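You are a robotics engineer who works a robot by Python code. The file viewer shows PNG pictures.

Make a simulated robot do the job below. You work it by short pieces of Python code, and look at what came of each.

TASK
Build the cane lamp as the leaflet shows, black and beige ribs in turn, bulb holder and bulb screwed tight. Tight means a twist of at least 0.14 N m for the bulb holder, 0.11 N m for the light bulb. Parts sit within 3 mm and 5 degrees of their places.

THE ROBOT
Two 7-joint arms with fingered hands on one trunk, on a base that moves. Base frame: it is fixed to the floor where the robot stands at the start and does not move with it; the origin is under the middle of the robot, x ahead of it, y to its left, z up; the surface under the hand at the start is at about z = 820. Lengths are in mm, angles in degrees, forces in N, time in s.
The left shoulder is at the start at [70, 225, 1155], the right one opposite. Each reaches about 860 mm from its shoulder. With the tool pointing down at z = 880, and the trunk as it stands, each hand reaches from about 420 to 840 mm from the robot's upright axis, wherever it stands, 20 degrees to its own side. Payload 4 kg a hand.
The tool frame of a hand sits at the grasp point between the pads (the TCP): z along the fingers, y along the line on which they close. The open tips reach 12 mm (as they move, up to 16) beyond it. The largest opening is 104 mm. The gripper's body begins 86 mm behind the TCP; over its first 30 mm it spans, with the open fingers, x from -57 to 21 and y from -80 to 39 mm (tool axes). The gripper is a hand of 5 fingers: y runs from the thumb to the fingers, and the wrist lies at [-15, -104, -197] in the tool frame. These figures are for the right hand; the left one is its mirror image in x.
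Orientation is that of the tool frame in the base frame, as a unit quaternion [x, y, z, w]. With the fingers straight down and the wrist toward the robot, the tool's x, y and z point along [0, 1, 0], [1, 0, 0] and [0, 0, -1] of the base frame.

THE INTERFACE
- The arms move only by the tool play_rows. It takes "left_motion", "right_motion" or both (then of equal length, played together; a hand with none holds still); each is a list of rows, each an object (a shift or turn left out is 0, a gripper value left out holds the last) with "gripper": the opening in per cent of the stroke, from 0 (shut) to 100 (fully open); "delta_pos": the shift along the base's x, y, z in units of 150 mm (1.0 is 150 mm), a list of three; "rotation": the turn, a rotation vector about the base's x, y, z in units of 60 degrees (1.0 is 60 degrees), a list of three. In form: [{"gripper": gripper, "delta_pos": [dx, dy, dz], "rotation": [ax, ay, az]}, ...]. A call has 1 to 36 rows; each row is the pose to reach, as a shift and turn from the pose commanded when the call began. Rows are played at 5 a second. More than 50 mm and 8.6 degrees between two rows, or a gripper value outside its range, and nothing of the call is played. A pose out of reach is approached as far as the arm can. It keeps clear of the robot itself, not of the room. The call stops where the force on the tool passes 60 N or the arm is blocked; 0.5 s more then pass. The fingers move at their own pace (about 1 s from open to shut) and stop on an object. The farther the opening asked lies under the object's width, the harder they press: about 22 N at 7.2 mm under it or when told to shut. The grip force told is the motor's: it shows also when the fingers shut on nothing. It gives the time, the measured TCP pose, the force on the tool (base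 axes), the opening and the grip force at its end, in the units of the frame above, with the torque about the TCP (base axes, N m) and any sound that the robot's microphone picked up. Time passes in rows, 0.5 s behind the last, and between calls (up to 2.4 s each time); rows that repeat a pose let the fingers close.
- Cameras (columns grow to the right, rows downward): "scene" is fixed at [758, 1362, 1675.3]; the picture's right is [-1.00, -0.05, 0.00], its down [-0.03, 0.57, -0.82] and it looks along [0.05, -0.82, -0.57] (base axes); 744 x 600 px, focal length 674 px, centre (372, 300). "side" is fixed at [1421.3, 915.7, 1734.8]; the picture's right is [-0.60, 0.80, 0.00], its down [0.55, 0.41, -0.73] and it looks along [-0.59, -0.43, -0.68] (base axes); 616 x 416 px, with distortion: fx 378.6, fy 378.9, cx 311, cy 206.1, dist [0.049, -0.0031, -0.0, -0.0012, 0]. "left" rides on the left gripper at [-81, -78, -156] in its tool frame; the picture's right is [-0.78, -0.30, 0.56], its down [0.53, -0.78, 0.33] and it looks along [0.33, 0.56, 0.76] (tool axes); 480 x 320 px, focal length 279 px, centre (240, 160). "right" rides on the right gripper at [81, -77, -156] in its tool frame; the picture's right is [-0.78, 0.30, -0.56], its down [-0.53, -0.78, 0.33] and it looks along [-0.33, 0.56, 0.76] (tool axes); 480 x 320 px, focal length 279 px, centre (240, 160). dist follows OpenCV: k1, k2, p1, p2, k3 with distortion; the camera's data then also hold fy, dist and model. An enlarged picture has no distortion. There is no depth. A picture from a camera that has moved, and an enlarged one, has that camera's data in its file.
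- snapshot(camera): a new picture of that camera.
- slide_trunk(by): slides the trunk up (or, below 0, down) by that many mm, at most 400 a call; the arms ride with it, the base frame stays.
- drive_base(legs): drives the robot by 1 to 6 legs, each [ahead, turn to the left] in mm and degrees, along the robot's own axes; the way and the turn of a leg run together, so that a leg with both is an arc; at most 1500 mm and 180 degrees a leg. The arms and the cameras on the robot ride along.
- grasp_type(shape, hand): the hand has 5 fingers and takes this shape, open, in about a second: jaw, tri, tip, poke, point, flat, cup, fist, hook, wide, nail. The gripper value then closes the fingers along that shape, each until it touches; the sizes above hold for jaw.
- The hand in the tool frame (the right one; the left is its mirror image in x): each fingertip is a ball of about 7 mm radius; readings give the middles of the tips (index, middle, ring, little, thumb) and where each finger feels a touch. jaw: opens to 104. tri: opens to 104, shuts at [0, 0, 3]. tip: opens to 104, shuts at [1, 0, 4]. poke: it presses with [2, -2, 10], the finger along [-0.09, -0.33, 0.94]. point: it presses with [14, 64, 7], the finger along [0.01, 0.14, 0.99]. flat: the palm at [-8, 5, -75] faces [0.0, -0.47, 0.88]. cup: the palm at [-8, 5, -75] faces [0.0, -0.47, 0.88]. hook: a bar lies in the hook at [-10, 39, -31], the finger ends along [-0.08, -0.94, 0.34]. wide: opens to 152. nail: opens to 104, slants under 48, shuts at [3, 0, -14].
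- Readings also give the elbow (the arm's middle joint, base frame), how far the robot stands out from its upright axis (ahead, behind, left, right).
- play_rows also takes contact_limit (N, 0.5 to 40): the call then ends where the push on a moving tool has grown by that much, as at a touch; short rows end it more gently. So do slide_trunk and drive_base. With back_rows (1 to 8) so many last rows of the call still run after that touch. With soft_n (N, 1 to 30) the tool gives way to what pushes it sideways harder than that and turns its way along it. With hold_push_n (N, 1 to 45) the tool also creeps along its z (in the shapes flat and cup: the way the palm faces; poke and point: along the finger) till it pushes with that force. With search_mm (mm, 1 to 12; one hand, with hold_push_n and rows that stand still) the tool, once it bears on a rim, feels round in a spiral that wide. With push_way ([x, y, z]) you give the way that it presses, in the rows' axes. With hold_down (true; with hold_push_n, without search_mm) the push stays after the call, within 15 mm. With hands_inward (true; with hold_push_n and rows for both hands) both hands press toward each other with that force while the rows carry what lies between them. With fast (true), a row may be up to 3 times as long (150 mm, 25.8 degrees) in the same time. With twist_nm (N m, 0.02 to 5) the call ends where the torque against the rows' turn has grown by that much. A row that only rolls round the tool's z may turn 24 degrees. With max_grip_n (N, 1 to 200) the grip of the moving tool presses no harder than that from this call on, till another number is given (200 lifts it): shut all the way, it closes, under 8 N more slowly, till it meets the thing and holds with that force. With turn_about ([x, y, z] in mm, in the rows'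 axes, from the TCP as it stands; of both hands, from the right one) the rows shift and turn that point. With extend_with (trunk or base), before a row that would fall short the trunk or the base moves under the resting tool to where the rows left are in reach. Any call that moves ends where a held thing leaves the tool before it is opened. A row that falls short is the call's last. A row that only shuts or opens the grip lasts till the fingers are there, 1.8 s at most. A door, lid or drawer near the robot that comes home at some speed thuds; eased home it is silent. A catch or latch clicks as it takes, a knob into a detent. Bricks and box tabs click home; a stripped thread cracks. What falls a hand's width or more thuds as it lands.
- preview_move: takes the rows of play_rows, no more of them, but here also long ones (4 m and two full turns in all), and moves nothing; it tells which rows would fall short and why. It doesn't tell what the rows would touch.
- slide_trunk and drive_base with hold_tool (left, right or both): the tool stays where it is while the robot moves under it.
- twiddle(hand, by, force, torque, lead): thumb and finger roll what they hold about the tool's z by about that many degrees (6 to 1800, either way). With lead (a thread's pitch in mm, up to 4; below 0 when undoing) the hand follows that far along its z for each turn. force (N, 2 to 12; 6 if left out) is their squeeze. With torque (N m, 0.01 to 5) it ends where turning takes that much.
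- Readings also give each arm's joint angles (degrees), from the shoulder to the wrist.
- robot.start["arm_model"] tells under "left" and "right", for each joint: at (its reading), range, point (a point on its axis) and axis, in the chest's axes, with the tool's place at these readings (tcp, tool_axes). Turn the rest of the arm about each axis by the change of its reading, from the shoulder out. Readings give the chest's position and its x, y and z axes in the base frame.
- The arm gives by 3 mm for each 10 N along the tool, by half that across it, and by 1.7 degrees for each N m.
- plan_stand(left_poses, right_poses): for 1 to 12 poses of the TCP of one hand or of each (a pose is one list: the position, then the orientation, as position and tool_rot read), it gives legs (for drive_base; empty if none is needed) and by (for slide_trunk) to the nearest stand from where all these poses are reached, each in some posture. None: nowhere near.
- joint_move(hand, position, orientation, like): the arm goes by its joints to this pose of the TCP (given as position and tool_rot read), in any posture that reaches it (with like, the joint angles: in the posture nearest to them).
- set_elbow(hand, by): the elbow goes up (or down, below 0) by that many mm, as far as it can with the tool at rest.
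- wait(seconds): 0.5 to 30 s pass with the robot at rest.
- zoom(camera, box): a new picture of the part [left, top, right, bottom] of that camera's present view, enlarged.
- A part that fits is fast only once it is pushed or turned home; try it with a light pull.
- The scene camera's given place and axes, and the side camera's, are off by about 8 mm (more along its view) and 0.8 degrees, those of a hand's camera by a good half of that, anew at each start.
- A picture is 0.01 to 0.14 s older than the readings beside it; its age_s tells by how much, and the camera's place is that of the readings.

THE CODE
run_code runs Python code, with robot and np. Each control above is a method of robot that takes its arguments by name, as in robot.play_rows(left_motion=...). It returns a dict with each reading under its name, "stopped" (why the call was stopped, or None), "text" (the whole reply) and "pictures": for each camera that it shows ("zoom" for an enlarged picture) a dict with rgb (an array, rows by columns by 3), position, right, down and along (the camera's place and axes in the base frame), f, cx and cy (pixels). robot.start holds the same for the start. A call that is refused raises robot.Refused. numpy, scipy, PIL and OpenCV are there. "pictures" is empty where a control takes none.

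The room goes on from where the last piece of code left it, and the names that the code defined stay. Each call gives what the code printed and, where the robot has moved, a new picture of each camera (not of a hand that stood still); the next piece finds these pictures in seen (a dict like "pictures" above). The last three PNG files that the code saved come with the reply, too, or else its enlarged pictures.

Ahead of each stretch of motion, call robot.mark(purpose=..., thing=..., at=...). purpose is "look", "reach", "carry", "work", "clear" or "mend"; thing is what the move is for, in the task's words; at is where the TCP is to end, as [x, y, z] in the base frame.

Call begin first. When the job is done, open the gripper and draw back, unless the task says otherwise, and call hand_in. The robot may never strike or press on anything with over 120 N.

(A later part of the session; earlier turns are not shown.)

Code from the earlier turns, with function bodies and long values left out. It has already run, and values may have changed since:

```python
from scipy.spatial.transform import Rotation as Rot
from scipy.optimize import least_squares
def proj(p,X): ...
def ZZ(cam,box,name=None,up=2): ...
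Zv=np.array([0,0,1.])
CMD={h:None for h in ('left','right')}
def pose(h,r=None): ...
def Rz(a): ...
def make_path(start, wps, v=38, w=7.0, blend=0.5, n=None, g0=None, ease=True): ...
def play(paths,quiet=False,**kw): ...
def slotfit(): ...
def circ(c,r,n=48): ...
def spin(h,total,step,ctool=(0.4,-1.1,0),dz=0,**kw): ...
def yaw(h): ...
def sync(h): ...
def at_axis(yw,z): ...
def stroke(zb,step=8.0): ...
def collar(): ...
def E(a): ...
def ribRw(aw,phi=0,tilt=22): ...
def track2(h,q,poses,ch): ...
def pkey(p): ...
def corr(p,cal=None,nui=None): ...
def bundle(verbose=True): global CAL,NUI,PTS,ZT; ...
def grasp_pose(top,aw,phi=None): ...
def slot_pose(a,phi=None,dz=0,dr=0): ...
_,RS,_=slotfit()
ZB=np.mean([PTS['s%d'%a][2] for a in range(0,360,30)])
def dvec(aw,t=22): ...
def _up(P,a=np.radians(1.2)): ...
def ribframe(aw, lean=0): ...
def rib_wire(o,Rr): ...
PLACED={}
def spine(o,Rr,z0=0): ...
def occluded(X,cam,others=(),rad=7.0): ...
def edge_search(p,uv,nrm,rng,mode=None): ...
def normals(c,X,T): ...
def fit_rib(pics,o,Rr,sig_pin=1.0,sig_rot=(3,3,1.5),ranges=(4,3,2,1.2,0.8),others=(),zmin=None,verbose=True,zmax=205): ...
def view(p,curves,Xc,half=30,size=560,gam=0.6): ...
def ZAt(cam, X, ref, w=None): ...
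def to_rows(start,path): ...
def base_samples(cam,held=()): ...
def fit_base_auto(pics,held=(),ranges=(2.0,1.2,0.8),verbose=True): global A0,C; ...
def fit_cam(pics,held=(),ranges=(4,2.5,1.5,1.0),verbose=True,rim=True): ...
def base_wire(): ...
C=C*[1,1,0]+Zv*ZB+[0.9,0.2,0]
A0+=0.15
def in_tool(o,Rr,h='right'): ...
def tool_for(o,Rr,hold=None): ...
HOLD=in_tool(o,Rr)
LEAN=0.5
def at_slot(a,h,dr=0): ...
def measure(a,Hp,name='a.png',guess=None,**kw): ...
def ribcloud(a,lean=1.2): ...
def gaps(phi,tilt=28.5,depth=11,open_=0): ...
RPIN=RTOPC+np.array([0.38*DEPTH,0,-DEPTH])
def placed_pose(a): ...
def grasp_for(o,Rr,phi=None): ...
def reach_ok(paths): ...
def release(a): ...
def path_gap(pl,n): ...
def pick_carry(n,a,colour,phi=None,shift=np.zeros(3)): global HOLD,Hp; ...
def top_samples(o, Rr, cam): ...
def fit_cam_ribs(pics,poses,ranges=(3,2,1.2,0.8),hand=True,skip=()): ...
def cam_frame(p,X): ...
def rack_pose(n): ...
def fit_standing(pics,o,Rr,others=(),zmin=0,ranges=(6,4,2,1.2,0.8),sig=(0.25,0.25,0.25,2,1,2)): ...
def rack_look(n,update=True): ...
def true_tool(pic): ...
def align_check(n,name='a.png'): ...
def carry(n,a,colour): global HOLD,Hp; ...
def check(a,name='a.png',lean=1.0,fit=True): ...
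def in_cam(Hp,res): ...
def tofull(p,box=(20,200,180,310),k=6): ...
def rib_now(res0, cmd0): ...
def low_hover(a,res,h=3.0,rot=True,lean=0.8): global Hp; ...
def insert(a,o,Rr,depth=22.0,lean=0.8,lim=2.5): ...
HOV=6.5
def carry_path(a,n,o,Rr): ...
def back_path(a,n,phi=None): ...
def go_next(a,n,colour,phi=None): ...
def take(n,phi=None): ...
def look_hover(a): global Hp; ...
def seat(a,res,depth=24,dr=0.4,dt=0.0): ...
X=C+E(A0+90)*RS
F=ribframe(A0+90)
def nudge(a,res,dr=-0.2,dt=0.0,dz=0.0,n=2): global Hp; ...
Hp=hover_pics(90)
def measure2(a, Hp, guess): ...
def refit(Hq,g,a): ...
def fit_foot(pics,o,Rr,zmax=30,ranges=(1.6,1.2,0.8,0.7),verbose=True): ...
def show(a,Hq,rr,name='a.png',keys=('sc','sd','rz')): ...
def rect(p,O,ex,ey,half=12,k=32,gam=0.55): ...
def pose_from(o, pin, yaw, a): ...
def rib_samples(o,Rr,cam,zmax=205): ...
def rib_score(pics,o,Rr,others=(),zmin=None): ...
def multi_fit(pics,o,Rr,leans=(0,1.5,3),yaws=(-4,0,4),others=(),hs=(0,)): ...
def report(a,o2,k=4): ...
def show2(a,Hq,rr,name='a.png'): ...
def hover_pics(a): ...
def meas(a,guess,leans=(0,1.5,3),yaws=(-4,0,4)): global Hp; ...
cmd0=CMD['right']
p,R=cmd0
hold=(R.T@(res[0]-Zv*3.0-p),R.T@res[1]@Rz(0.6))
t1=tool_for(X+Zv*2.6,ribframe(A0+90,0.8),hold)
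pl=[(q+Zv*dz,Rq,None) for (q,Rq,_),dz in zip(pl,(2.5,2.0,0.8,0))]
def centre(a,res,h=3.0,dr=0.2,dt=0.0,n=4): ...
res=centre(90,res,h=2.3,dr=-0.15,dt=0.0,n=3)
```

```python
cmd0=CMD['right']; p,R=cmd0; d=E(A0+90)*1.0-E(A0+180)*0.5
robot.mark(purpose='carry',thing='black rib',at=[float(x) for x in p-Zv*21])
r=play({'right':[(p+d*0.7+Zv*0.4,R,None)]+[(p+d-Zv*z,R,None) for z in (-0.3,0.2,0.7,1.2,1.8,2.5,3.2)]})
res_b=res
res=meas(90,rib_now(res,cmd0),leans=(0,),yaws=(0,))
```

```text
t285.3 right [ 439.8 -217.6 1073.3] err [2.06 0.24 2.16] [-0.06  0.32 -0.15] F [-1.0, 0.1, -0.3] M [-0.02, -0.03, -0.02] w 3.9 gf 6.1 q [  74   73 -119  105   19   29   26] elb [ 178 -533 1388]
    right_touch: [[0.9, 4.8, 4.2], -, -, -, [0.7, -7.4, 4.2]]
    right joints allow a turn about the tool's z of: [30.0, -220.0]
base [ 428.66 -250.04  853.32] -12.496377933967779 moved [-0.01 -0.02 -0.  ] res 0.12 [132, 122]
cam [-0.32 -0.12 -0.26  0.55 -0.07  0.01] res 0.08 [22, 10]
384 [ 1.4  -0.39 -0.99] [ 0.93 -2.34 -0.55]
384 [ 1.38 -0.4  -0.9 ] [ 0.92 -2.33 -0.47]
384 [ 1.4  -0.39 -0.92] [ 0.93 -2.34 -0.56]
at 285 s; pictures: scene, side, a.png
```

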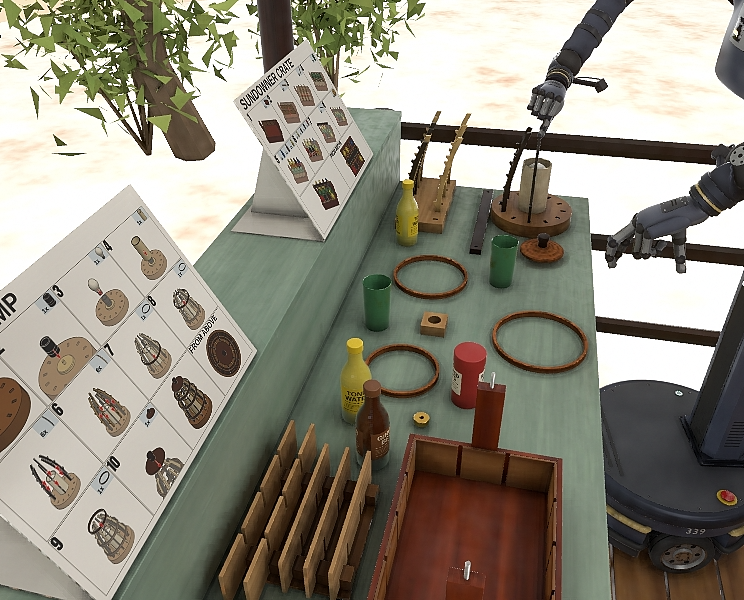

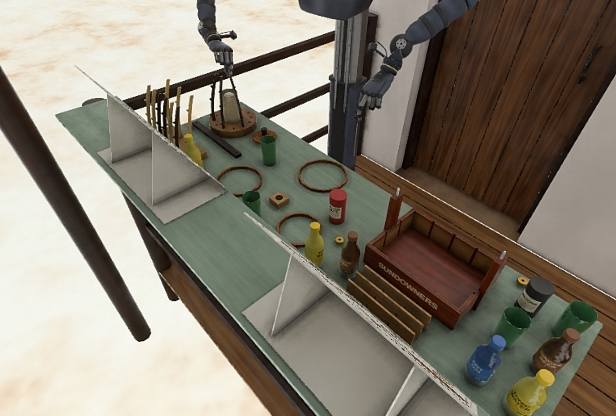

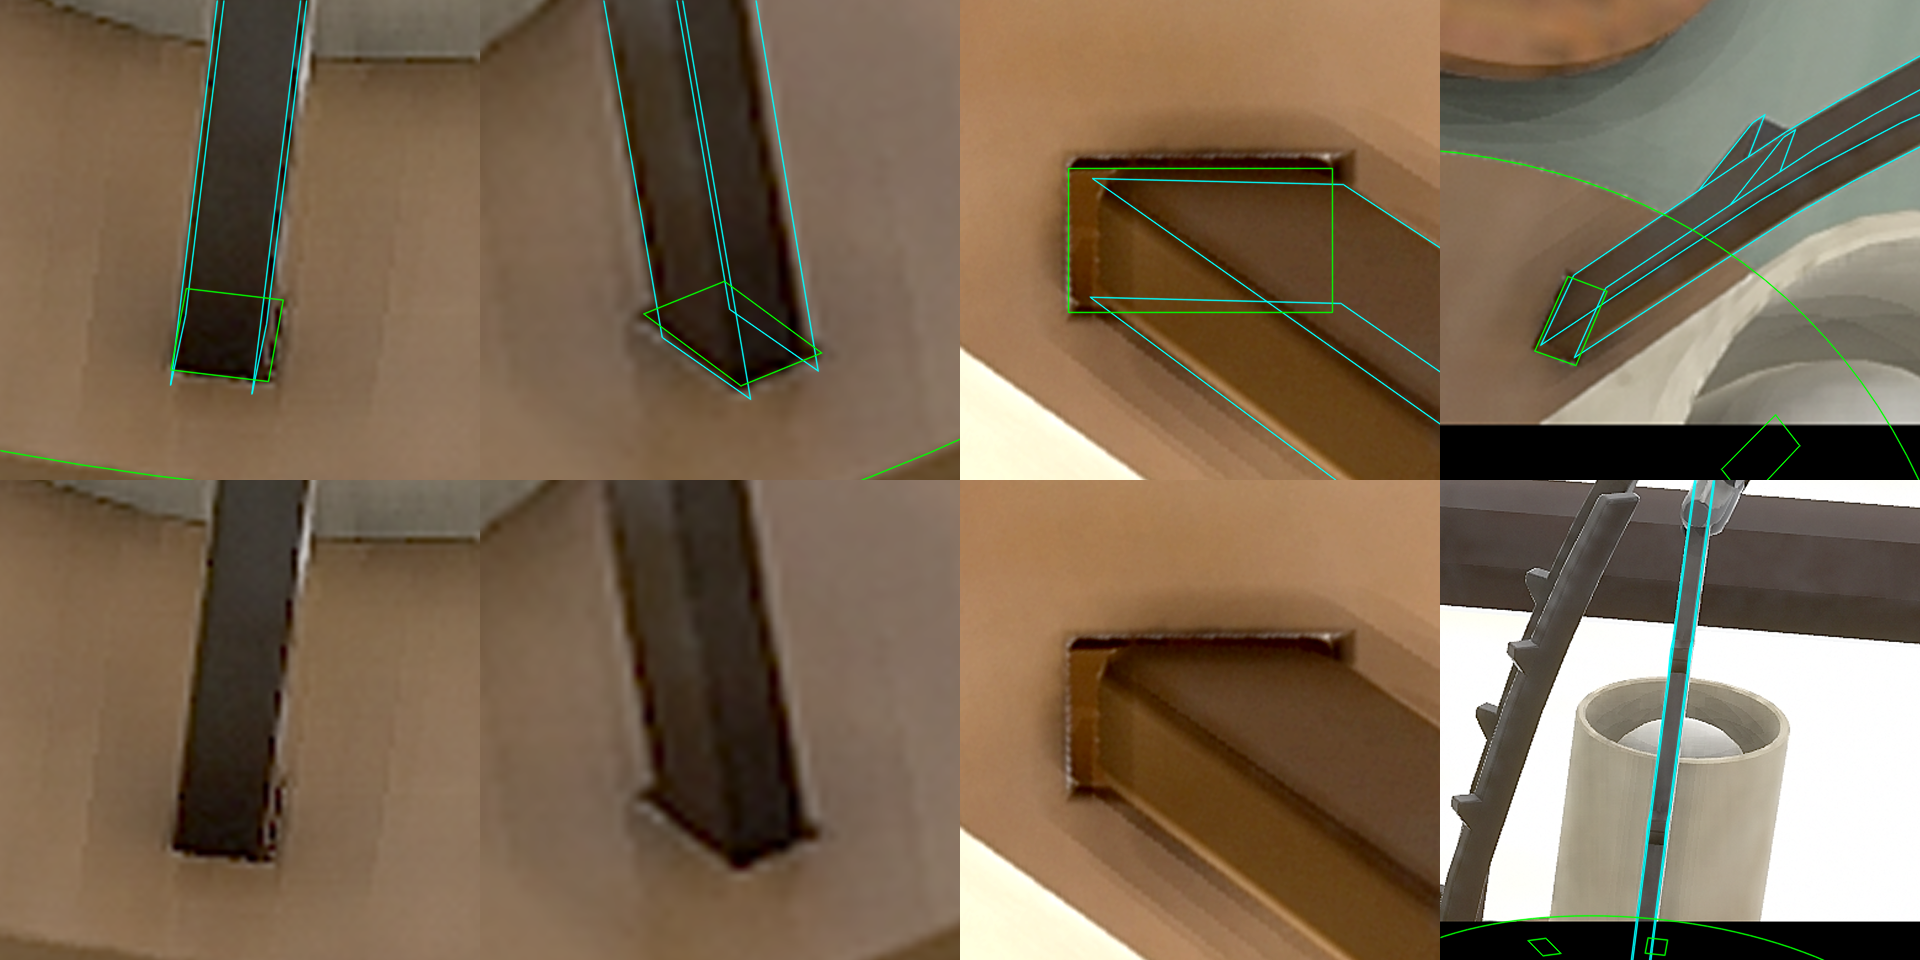

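```python
cmd0=CMD['right']; p,R=cmd0; er=E(A0+90); et=E(A0+180)
Fq=ribframe(A0+90,1.0); dn=(X+Fq@RPIN)-(res[0]+res[1]@RPIN); dn[2]=0; print(F.T@dn)
pl=[(p-er*0.8,R,None),(p-er*1.4-Zv*0.4,R,None),(p-er*1.4-Zv*1.2,R,None),(p-er*1.2-Zv*2.4,R,None),(p-er*1.0-Zv*4,R,None)]
for z in np.concatenate([np.arange(6,16.1,2.5),np.arange(17.2,23,1.2)]):
    u=np.clip((z-4)/11,0,1); pl.append((p-er*(1-u)+dn*u-Zv*z,R,None))
z0=pose('right')[0][2]
r=play({'right':pl},contact_limit=2.5); print(z0-pose('right')[0][2])
Hq=check(90)
```

```text
[3.66 3.5  0.  ]
STOPPED: stopped in row 13 (right hand): the force on the tool changed by as much as was asked; the commanded pose now lies on the row's line, as far along as the tool got
t288.5 right [ 436.  -211.8 1054.5] err [0. 0. 0.] [0. 0. 0.] F [0.5, 0.0, 1.0] M [0.01, -0.04, 0.01] w 6.6 gf 6.2 q [  70   71 -117  104   21   30   22] elb [ 183 -531 1378]
    right_touch: [[1.3, 5.1, 4.2], -, -, -, [0.4, -7.1, 3.1]]
    right joints allow a turn about the tool's z of: [100.0, -220.0]
    stopped in row 13 (right hand): the force on the tool changed by as much as was asked; the commanded pose now lies on the row's line, as far along as the tool got
18.799999999999955
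at 288 s; pictures: scene, right, side, a.png
```

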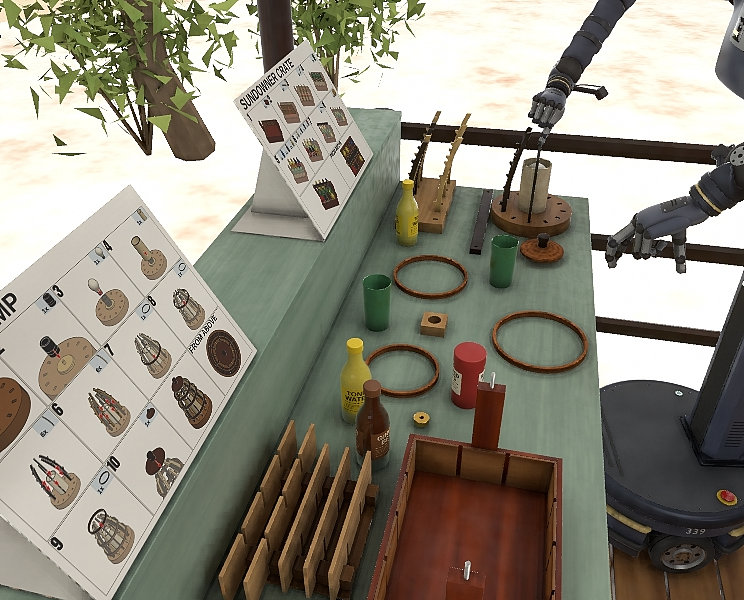

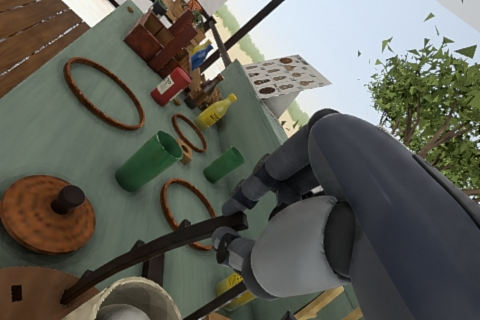

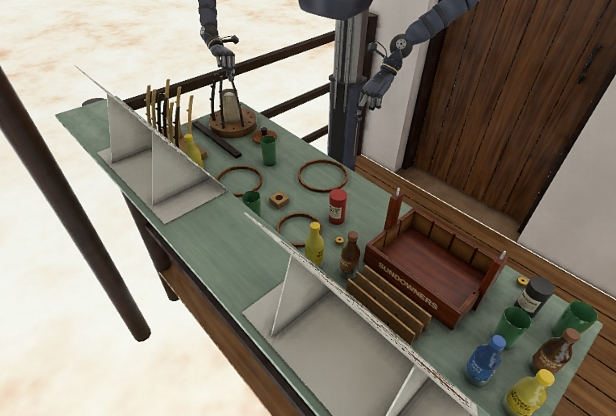

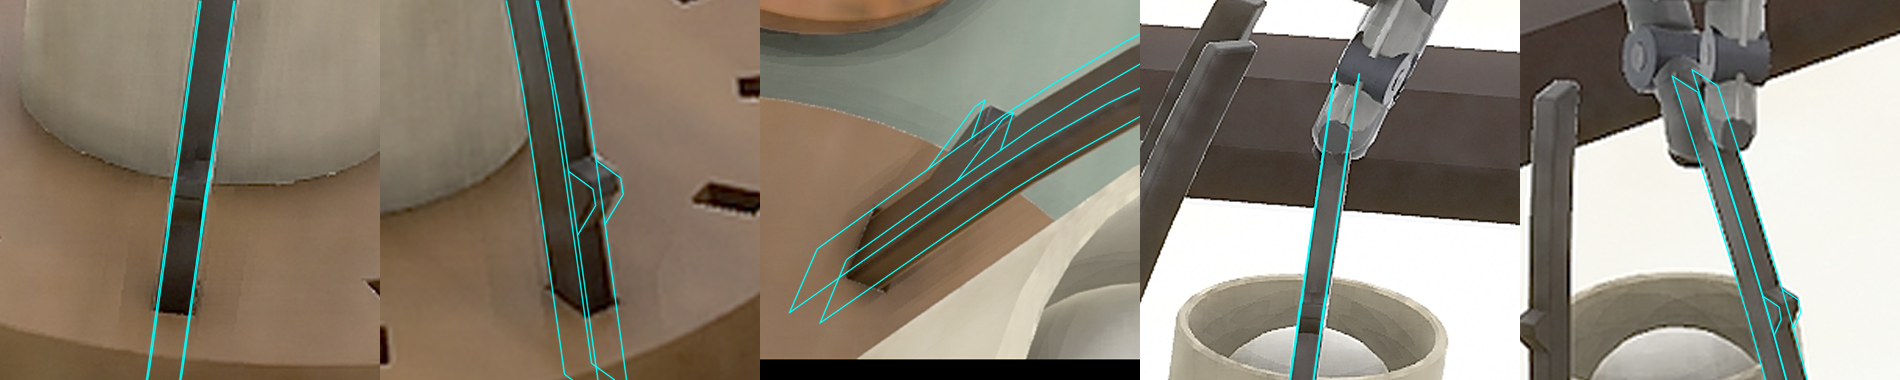

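```python
PLACED[90]='black'
print(LEAN,HOV)
def look_hover(a):
    p,R=pose('right'); return meas(a,(p+R@HOLD[0],R@HOLD[1]),leans=(0,1.5,3,-1.5),yaws=(-3,1,5))
ok=go_next(90,'F0','black'); print(ok)
```

```text
0.5 6.5
t294.8 right [ 706.8 -193.7 1079.1] err [ 0.74 -0.98  0.77] [-0.2   0.07  0.1 ] F [-0.3, -0.3, -0.6] M [-0.03, 0.02, -0.02] w 31.1 gf 0.1 q [ 34  12 -36  78 -29 -62  51] elb [ 263 -283 1169]
    right joints allow a turn about the tool's z of: [90.0, -140.0]
F0 cam [-0.02 -2.25  0.29 -0.34  0.03 -0.02] | pinch point off by (radial,tang,z) [0.16 1.12 0.5 ] [-1.3   2.22  0.13  0.65  0.51 -2.32]
true-cmd [ 0.84 -0.83  1.86] reading-cmd [ 0.74 -0.98  0.77]
rib pinch point in true tool [ 0.44 -0.23  4.87] sideways error -0.38 reading says 0.01
touch [[1.3, 6.9, 2.3], None, None, None, [-0.1, -6.1, 2.5]] w 10.2
True
at 298 s; pictures: scene, right, side, b.png, c.png
```

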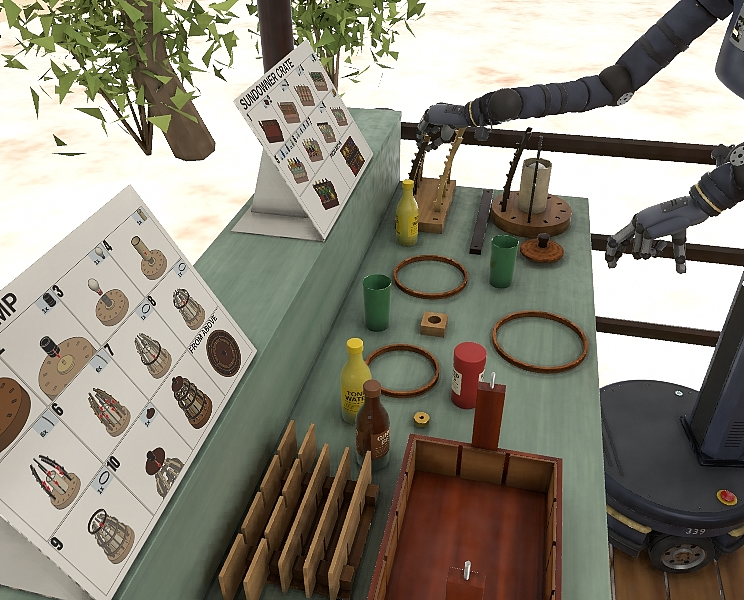

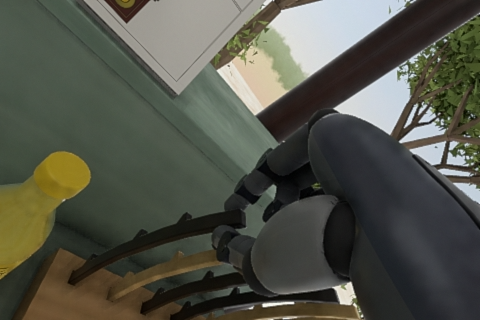

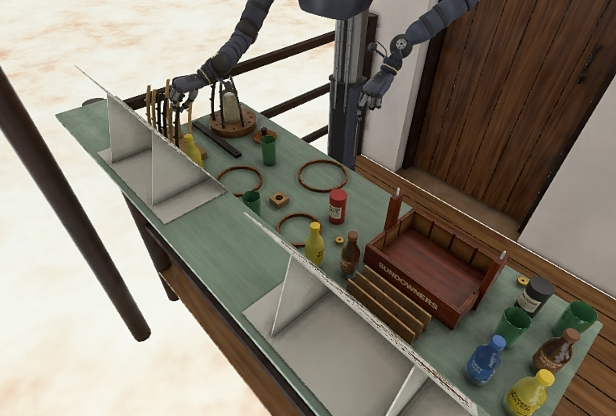

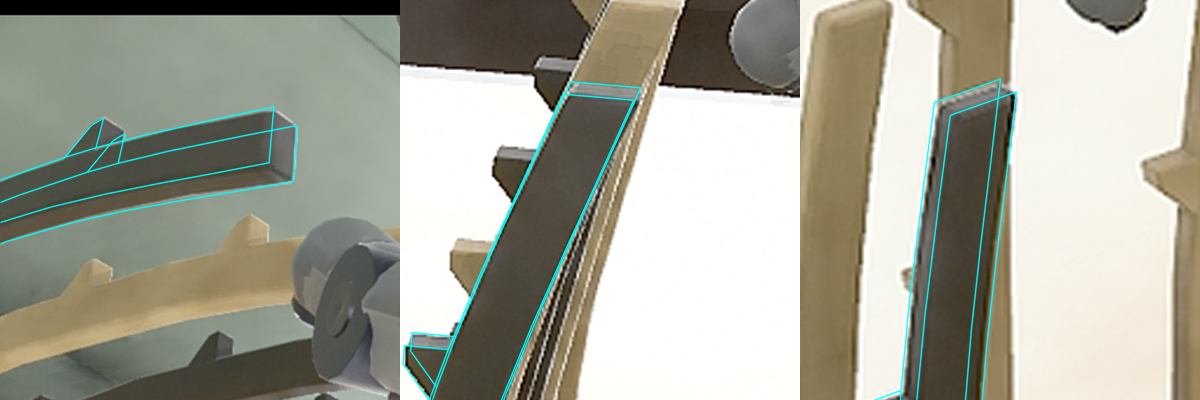

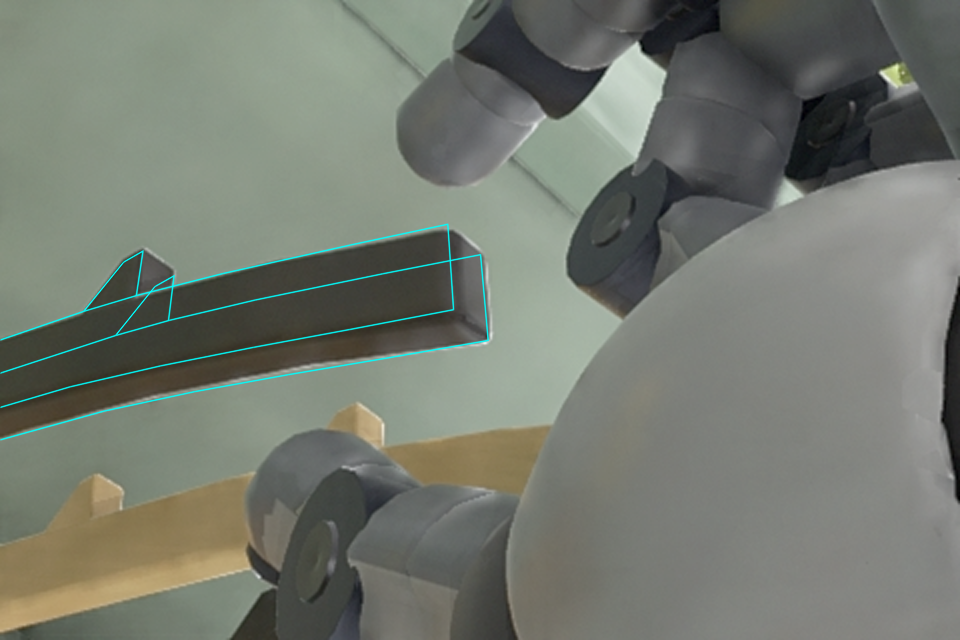

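```python
res=carry('F0',150,'black')
```

```text
rows 34 gaps (np.float64(38.2452579525232), np.float64(33.9587767903064))
t305.4 right [ 399.8 -224.4 1081.2] err [ 0.47 -0.71  0.89] [ 0.4  -0.23  0.03] F [-0.4, 0.2, 0.6] M [0.03, 0.0, 0.0] w 11.2 gf 5.5 q [  83   50 -122   78  -21   82   37] elb [ 290 -470 1394]
    right_touch: [[1.1, 5.9, 2.9], -, -, -, [0.6, -6.5, 2.9]]
    right joints allow a turn about the tool's z of: [100.0, -230.0]
base [ 428.65 -250.03  853.32] -12.500995491476122 moved [-0.01  0.02 -0.  ] res 0.13 [92, 103]
cam [-0.31 -0.31 -1.62  0.3  -0.07  0.38] res 0.06 [45, 19]
401 [-0.62  1.56  8.79] [ 0.02 -0.73  0.81]
401 [-0.62  1.57  8.79] [ 0.02 -0.73  0.93]
400 [-0.63  1.57  8.78] [ 0.04 -0.72  1.3 ]
at 305 s; pictures: scene, right, side, a.png
```

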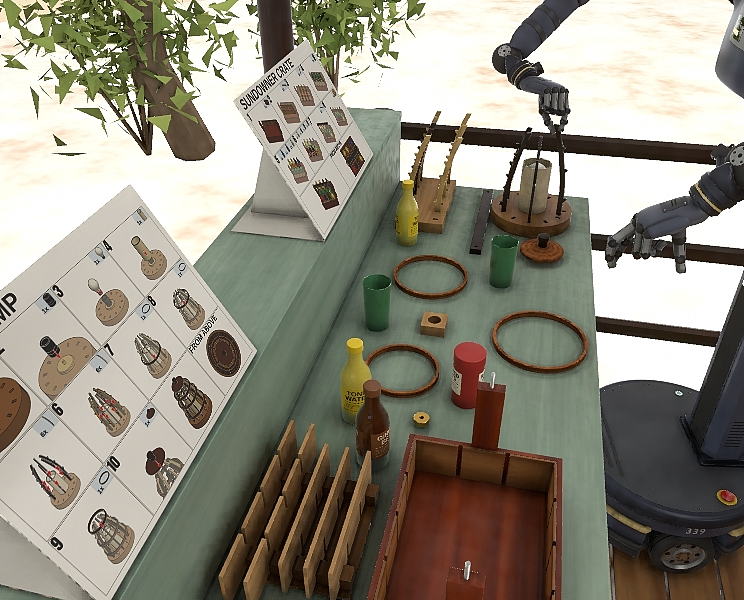

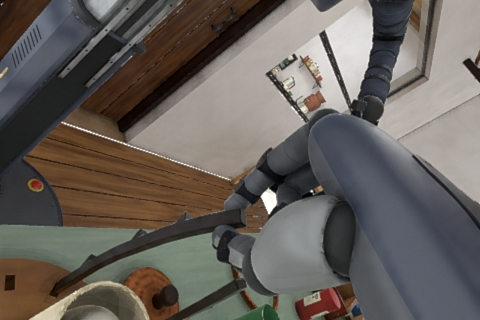

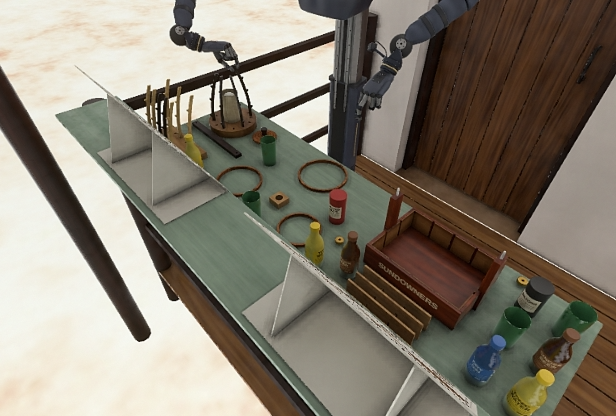

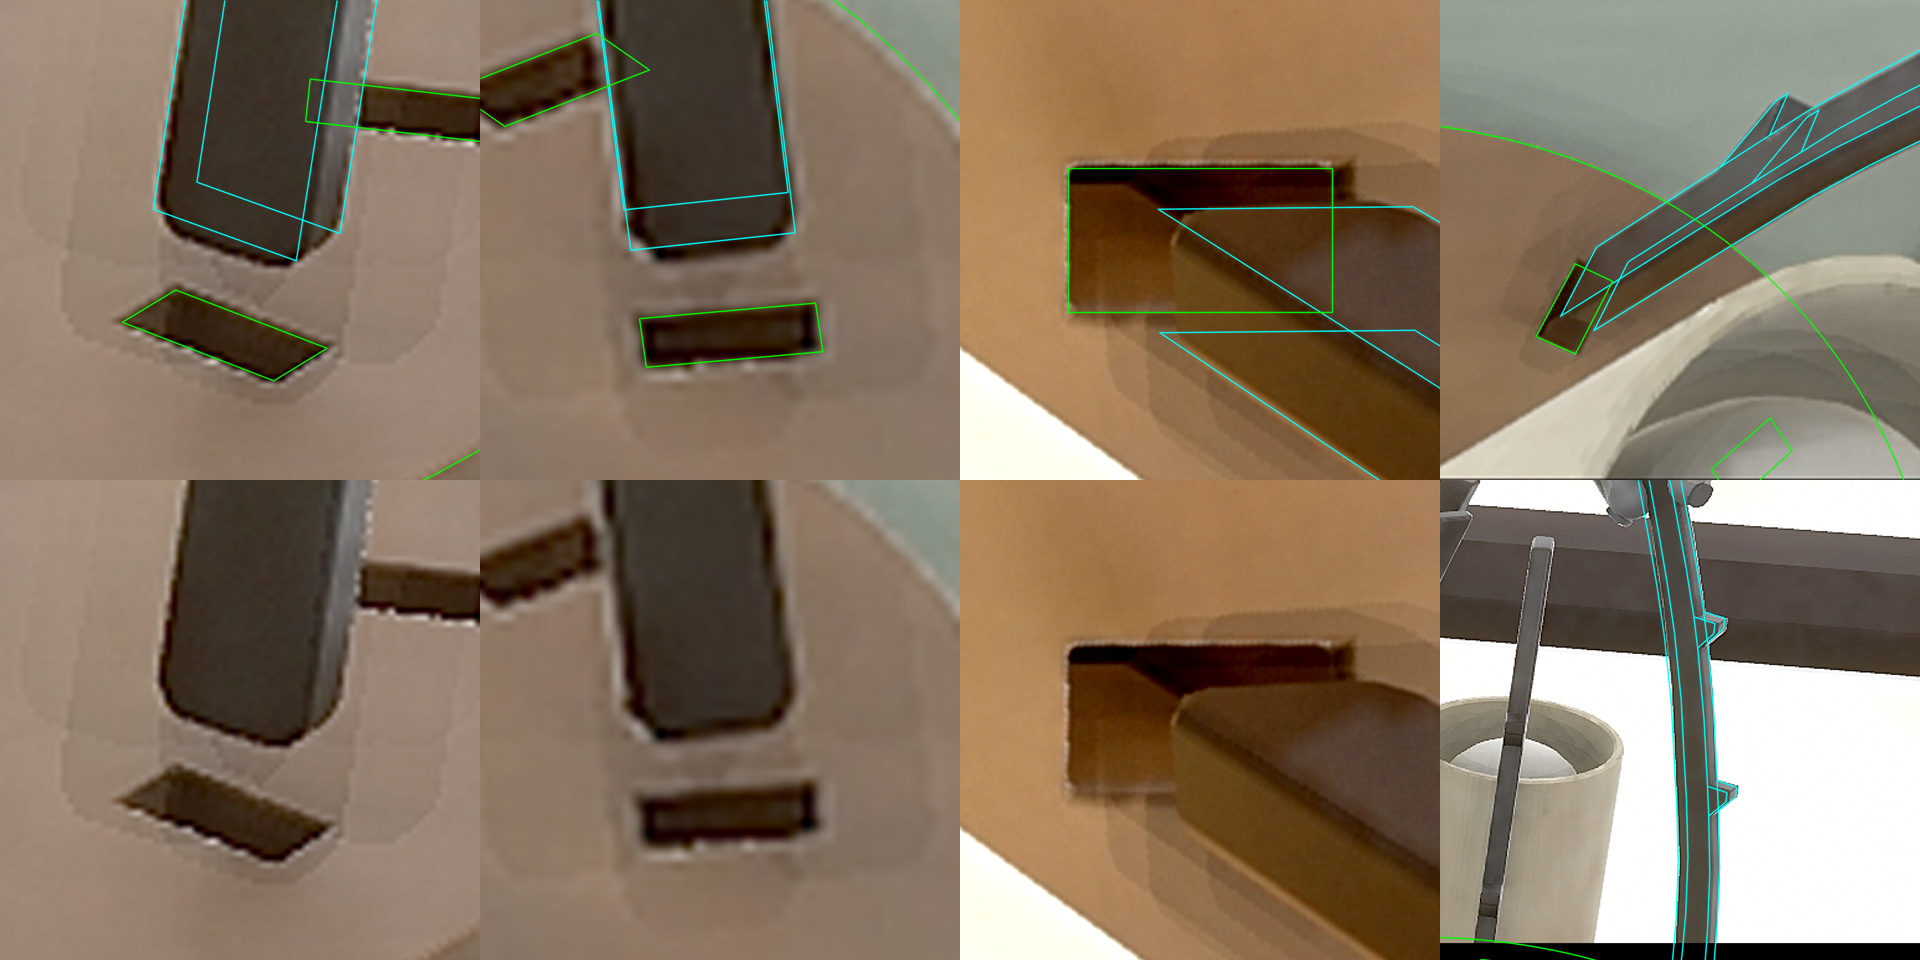

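```python
rs_prev=rib_samples
ZBOT=-1.5
def rib_samples(o,Rr,cam,zmax=205):
    P,T=rs_prev(o,Rr,cam,zmax); k=P[:,2]>2.5; P,T=list(P[k]),list(T[k])
    v=Rr.T@(cam-o); v/=np.linalg.norm(v)
    if abs(v[1])>0.2:
        s=np.sign(v[1]); m=np.array([abs(v[2]),-abs(v[1])]); m/=np.linalg.norm(m); r=0.8
        for u in np.linspace(-3.4,3.4,14): P.append(np.array([u,s*(3.05-r+r*m[0]),ZBOT+r+r*m[1]])); T.append(np.array([1.,0,0]))
    if abs(v[0])>0.2:
        s=np.sign(v[0]); m=np.array([abs(v[2]),-abs(v[0])]); m/=np.linalg.norm(m)
        cand=np.array([[6.15,1.2],[4.3,ZBOT]]); q=cand[np.argmax(cand@m)]
        for u in np.linspace(-1.7,1.7,7): P.append(np.array([s*q[0],u,q[1]])); T.append(np.array([0,1.,0]))
    return np.array(P),np.array(T)
rib_samples0=rib_samples
def foot_yaw(Hq,rr):
    # turn of the foot's lower edges against the model, from the hand camera
    p=Hq['rz']; c=corr(p); o,Rr=rr; P,T=rib_samples(o,Rr,c['position']); out=[]
    for ax,span in ((0,3.8),(1,2.0)):
        k=(P[:,2]<2)&(T[:,ax]>0.99); 
        if not k.any(): continue
        Q=np.repeat(P[k][:1],25,0); Q[:,ax]=np.linspace(-span,span,25); X_=o+Q@Rr.T
        uv,n=normals(c,X_,np.repeat(T[k][:1],25,0)@Rr.T); sc=c['f']/np.mean((X_-c['position'])@c['along'])
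        s,w=edge_search(p,uv,n,0.9*sc); tg=uv+n*s[:,None]; nn=np.zeros(3); nn[1-ax]=1
        def f(x): return ((proj(c,o+((Q+nn*x[0])@Rz(x[1]).T)@Rr.T)-tg)*n).sum(1)/sc*np.maximum(w,0.15)/0.08
        x=least_squares(f,[0,0.],loss='cauchy').x; out.append((round(x[0],2),round(x[1],1),round(w.sum(),1)))
    print('foot edges (shift,yaw,weight):',[tuple(float(v) for v in t) for t in out]); return out
o2=multi_fit([Hp[k] for k in ('sc','sd','rw','rz','sc2')],*res,leans=(0,),yaws=(0,3)); report(150,o2,4); res=o2[0][1]; show2(150,Hp,res); fy=foot_yaw(Hp,res)
```

```text
479 [-0.55  1.41  8.77] [-0.1  -0.75  1.4 ]
479 [-0.55  1.41  8.77] [-0.09 -0.76  1.39]
477 [-0.53  1.39  8.76] [-0.09 -0.76  1.68]
476 [-0.54  1.4   8.76] [-0.08 -0.76  1.65]
foot edges (shift,yaw,weight): [(-0.03, 1.6, 23.6), (0.01, 2.7, 4.2)]
at 305 s; pictures: a.png
```

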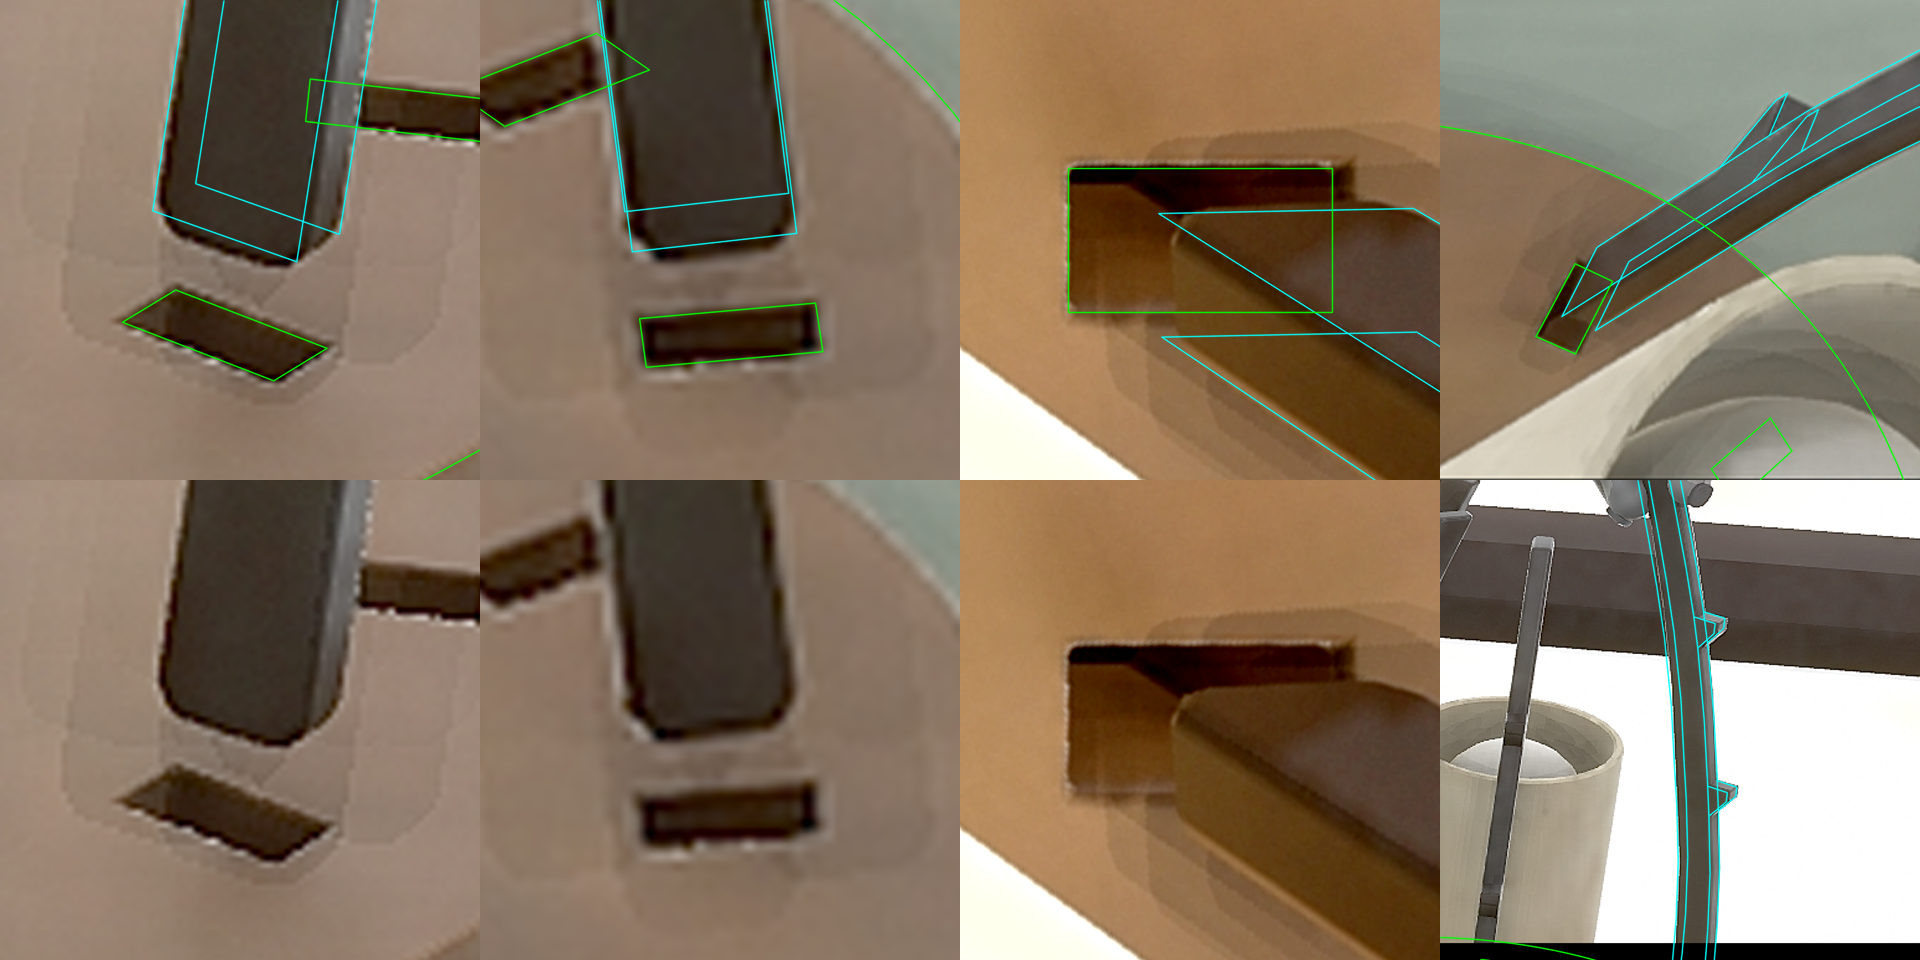

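```python
def with_yaw(rr,dy): return rr[0],rr[1]@Rot.from_rotvec(np.radians([-0.175*dy,0,dy])).as_matrix()
def meas(a,guess,leans=(0,1.5,3),yaws=(-4,0,4)):
    global Hp
    Hp=hover_pics(a); o,Rr=guess
    fit_base_auto([Hp['sc'],Hp['sd']],[spine(o,Rr)]); fit_cam([Hp['rw'],Hp['rz']],[spine(o,Rr,6)])
    o2=multi_fit([Hp[k] for k in ('sc','sd','rw','rz','sc2')],o,Rr,leans,yaws); report(a,o2,2); rr=o2[0][1]; show2(a,Hp,rr)
    fy=foot_yaw(Hp,rr)
    if fy and fy[0][2]>8 and abs(fy[0][0])<0.5 and abs(fy[0][1])<4: rr=with_yaw(rr,fy[0][1]*0.85)
    return rr
def square(a,res,h=3.2,dr=0.4,dt=0.0,n=5,lean=None):
    cmd0=CMD['right']; p,R=cmd0; X=C+E(A0+a)*(RS+dr)+E(A0+a+90)*dt+Zv*h
    v=np.degrees(Rot.from_matrix(ribframe(A0+a).T@res[1]).as_rotvec())
    tv=np.array([np.clip(v[0],-0.6,0.6),np.clip(v[1],-2.0,-0.3),0 if abs(v[2])>1.0 else v[2]])
    Rt=ribframe(A0+a)@Rot.from_rotvec(np.radians(tv)).as_matrix()
    t1=tool_for(X,Rt,(R.T@(res[0]-p),R.T@res[1]))
    r=play({'right':make_path(cmd0,[t1],n=n)},quiet=True)
    return meas(a,rib_now(res,cmd0),leans=(0,1),yaws=(0,))
res=square(150,with_yaw(res,1.6))
```

```text
base [ 428.65 -250.02  853.32] -12.495437696226395 moved [-0.    0.01  0.01] res 0.13 [85, 94]
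cam [-0.14 -1.68 -0.71  0.06 -0.05  0.03] res 0.07 [42, 18]
482 [1.36 1.32 2.53] [-0.16 -0.86 -1.76]
481 [1.36 1.32 2.53] [-0.15 -0.86 -1.76]
foot edges (shift,yaw,weight): [(-0.02, 1.8, 25.0), (0.47, 2.6, 20.6)]
at 307 s; pictures: scene, right, side, a.png
```

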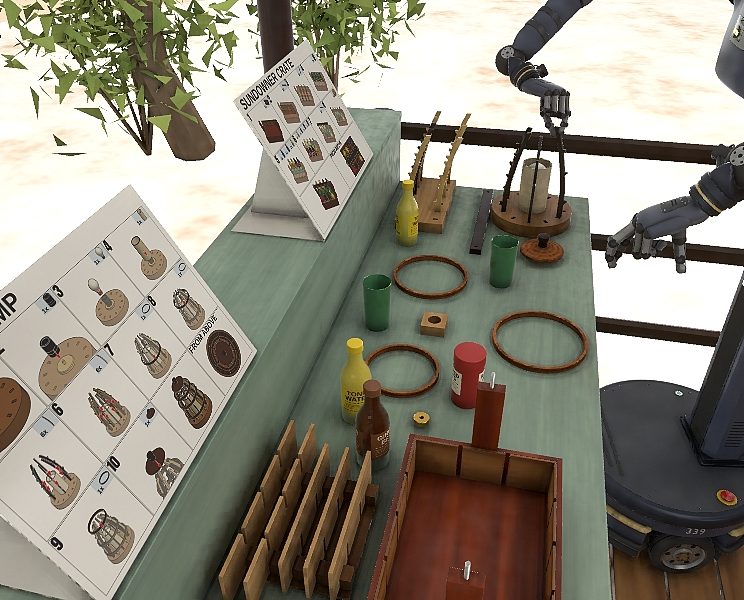

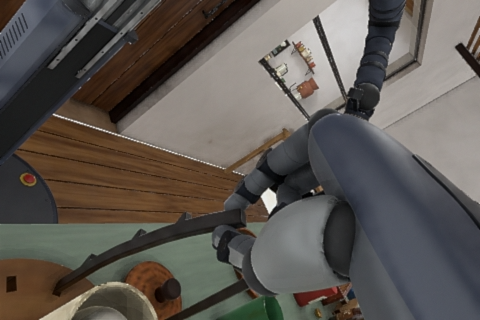

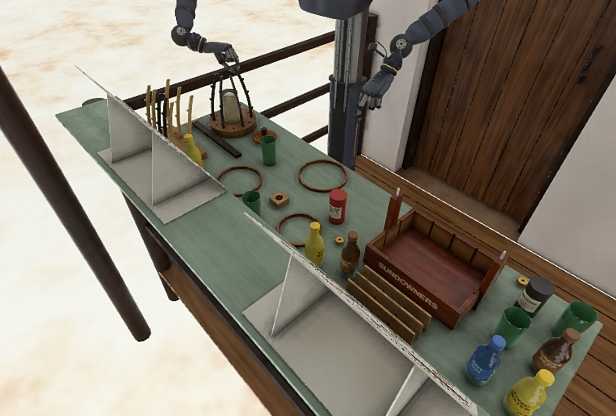

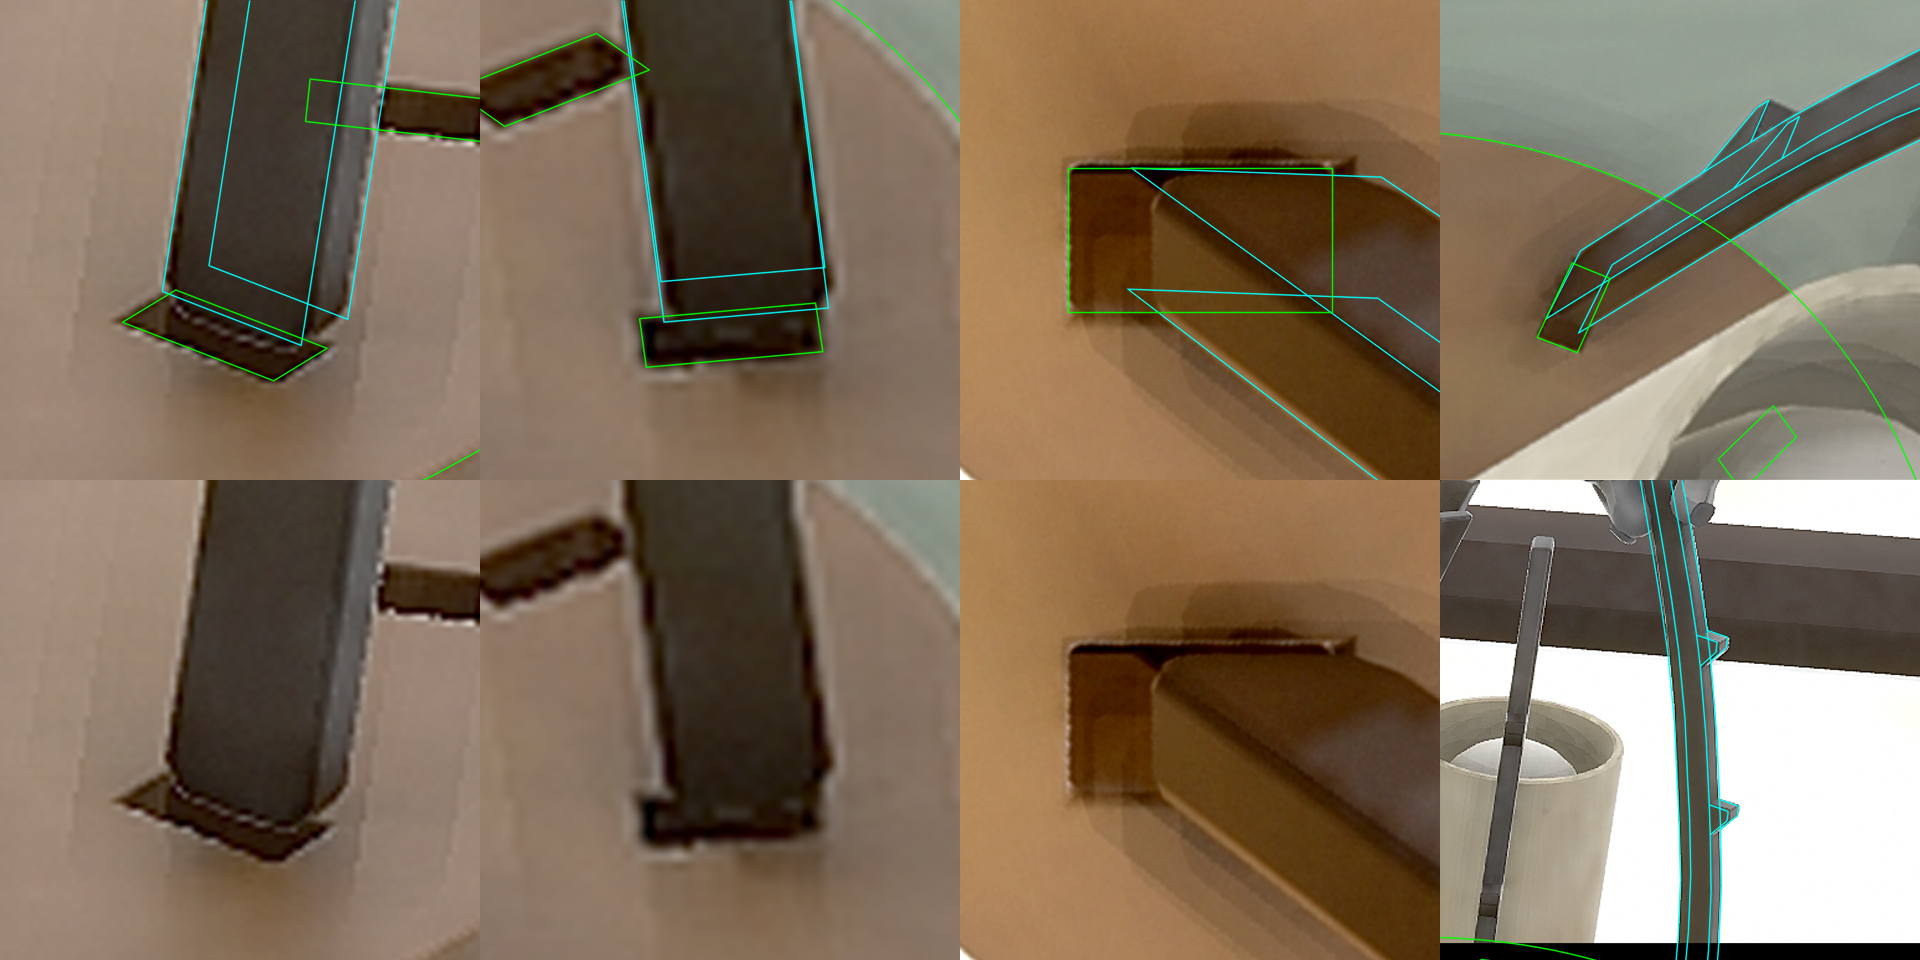

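```python
def rel(a,rr): return ribframe(A0+a).T@(rr[0]-(C+E(A0+a)*RS))
def push_in(a,res,dr=0.3,lean=1.0,lim=2.5):
    p,R=CMD['right']; o,Rr=res; X=C+E(A0+a)*RS; h0=o[2]-ZB
    d1=X+E(A0+a)*dr-o; d1[2]=0
    d2=(X+ribframe(A0+a,lean)@RPIN)-(o+Rr@RPIN); d2[2]=0
    dn=d2-d1; dn*=min(1,6/max(np.linalg.norm(dn),1e-6))
    pl=[(p+d1-Zv*max(0,min(0.3,h0-2.2)),R,None)]
    for h in [x for x in (2.0,1.3,0.5,-0.5,-1.8,-3.6) if x<h0-0.4]+list(np.arange(-6,-16.1,-2.5))+list(np.arange(-17.3,-23.5,-1.2)):
        pl.append((p+d1+dn*np.clip((-h-3)/11,0,1)+Zv*(h-h0),R,None))
    z0=pose('right')[0][2]
    r=play({'right':pl},contact_limit=lim); dz=z0-pose('right')[0][2]
    print('went down %.1f needed %.1f'%(dz,h0+18.7)); check(a,'b.png')
    return dz>h0+16
def finish(a,res,colour,tries=2):
    for i in range(tries+1):
        e=rel(a,res)
        if abs(e[1])<0.42 and abs(e[0]-0.3)<1.1 and e[2]<4.2:
            robot.mark(purpose='carry',thing=colour+' rib',at=[float(x) for x in CMD['right'][0]-Zv*(e[2]+19)])
            ok=push_in(a,res)
            if ok: PLACED[a%360]=colour
            return ok,res
        if i==tries: return None,res
        res=centre(a,res,h=min(max(e[2]-0.1,2.6),3.1),dr=0.3,n=3 if np.linalg.norm(e[:2])<3 and e[2]<5 else 5)
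ok,res=finish(150,res,'black',1); print(ok)
```

```text
base [ 428.65 -250.01  853.32] -12.50450051337041 moved [ 0.    0.01 -0.01] res 0.14 [85, 94]
cam [ 0.2  -0.26 -0.44  0.21  0.01  0.01] res 0.08 [42, 15]
461 [ 0.6  -0.88  2.28] [-0.55 -0.92 -1.23]
460 [ 0.6  -0.89  2.27] [-0.55 -0.92 -1.23]
foot edges (shift,yaw,weight): [(-0.18, 0.3, 24.3), (0.43, 0.8, 10.1)]
None
at 307 s; pictures: scene, side, a.png
```

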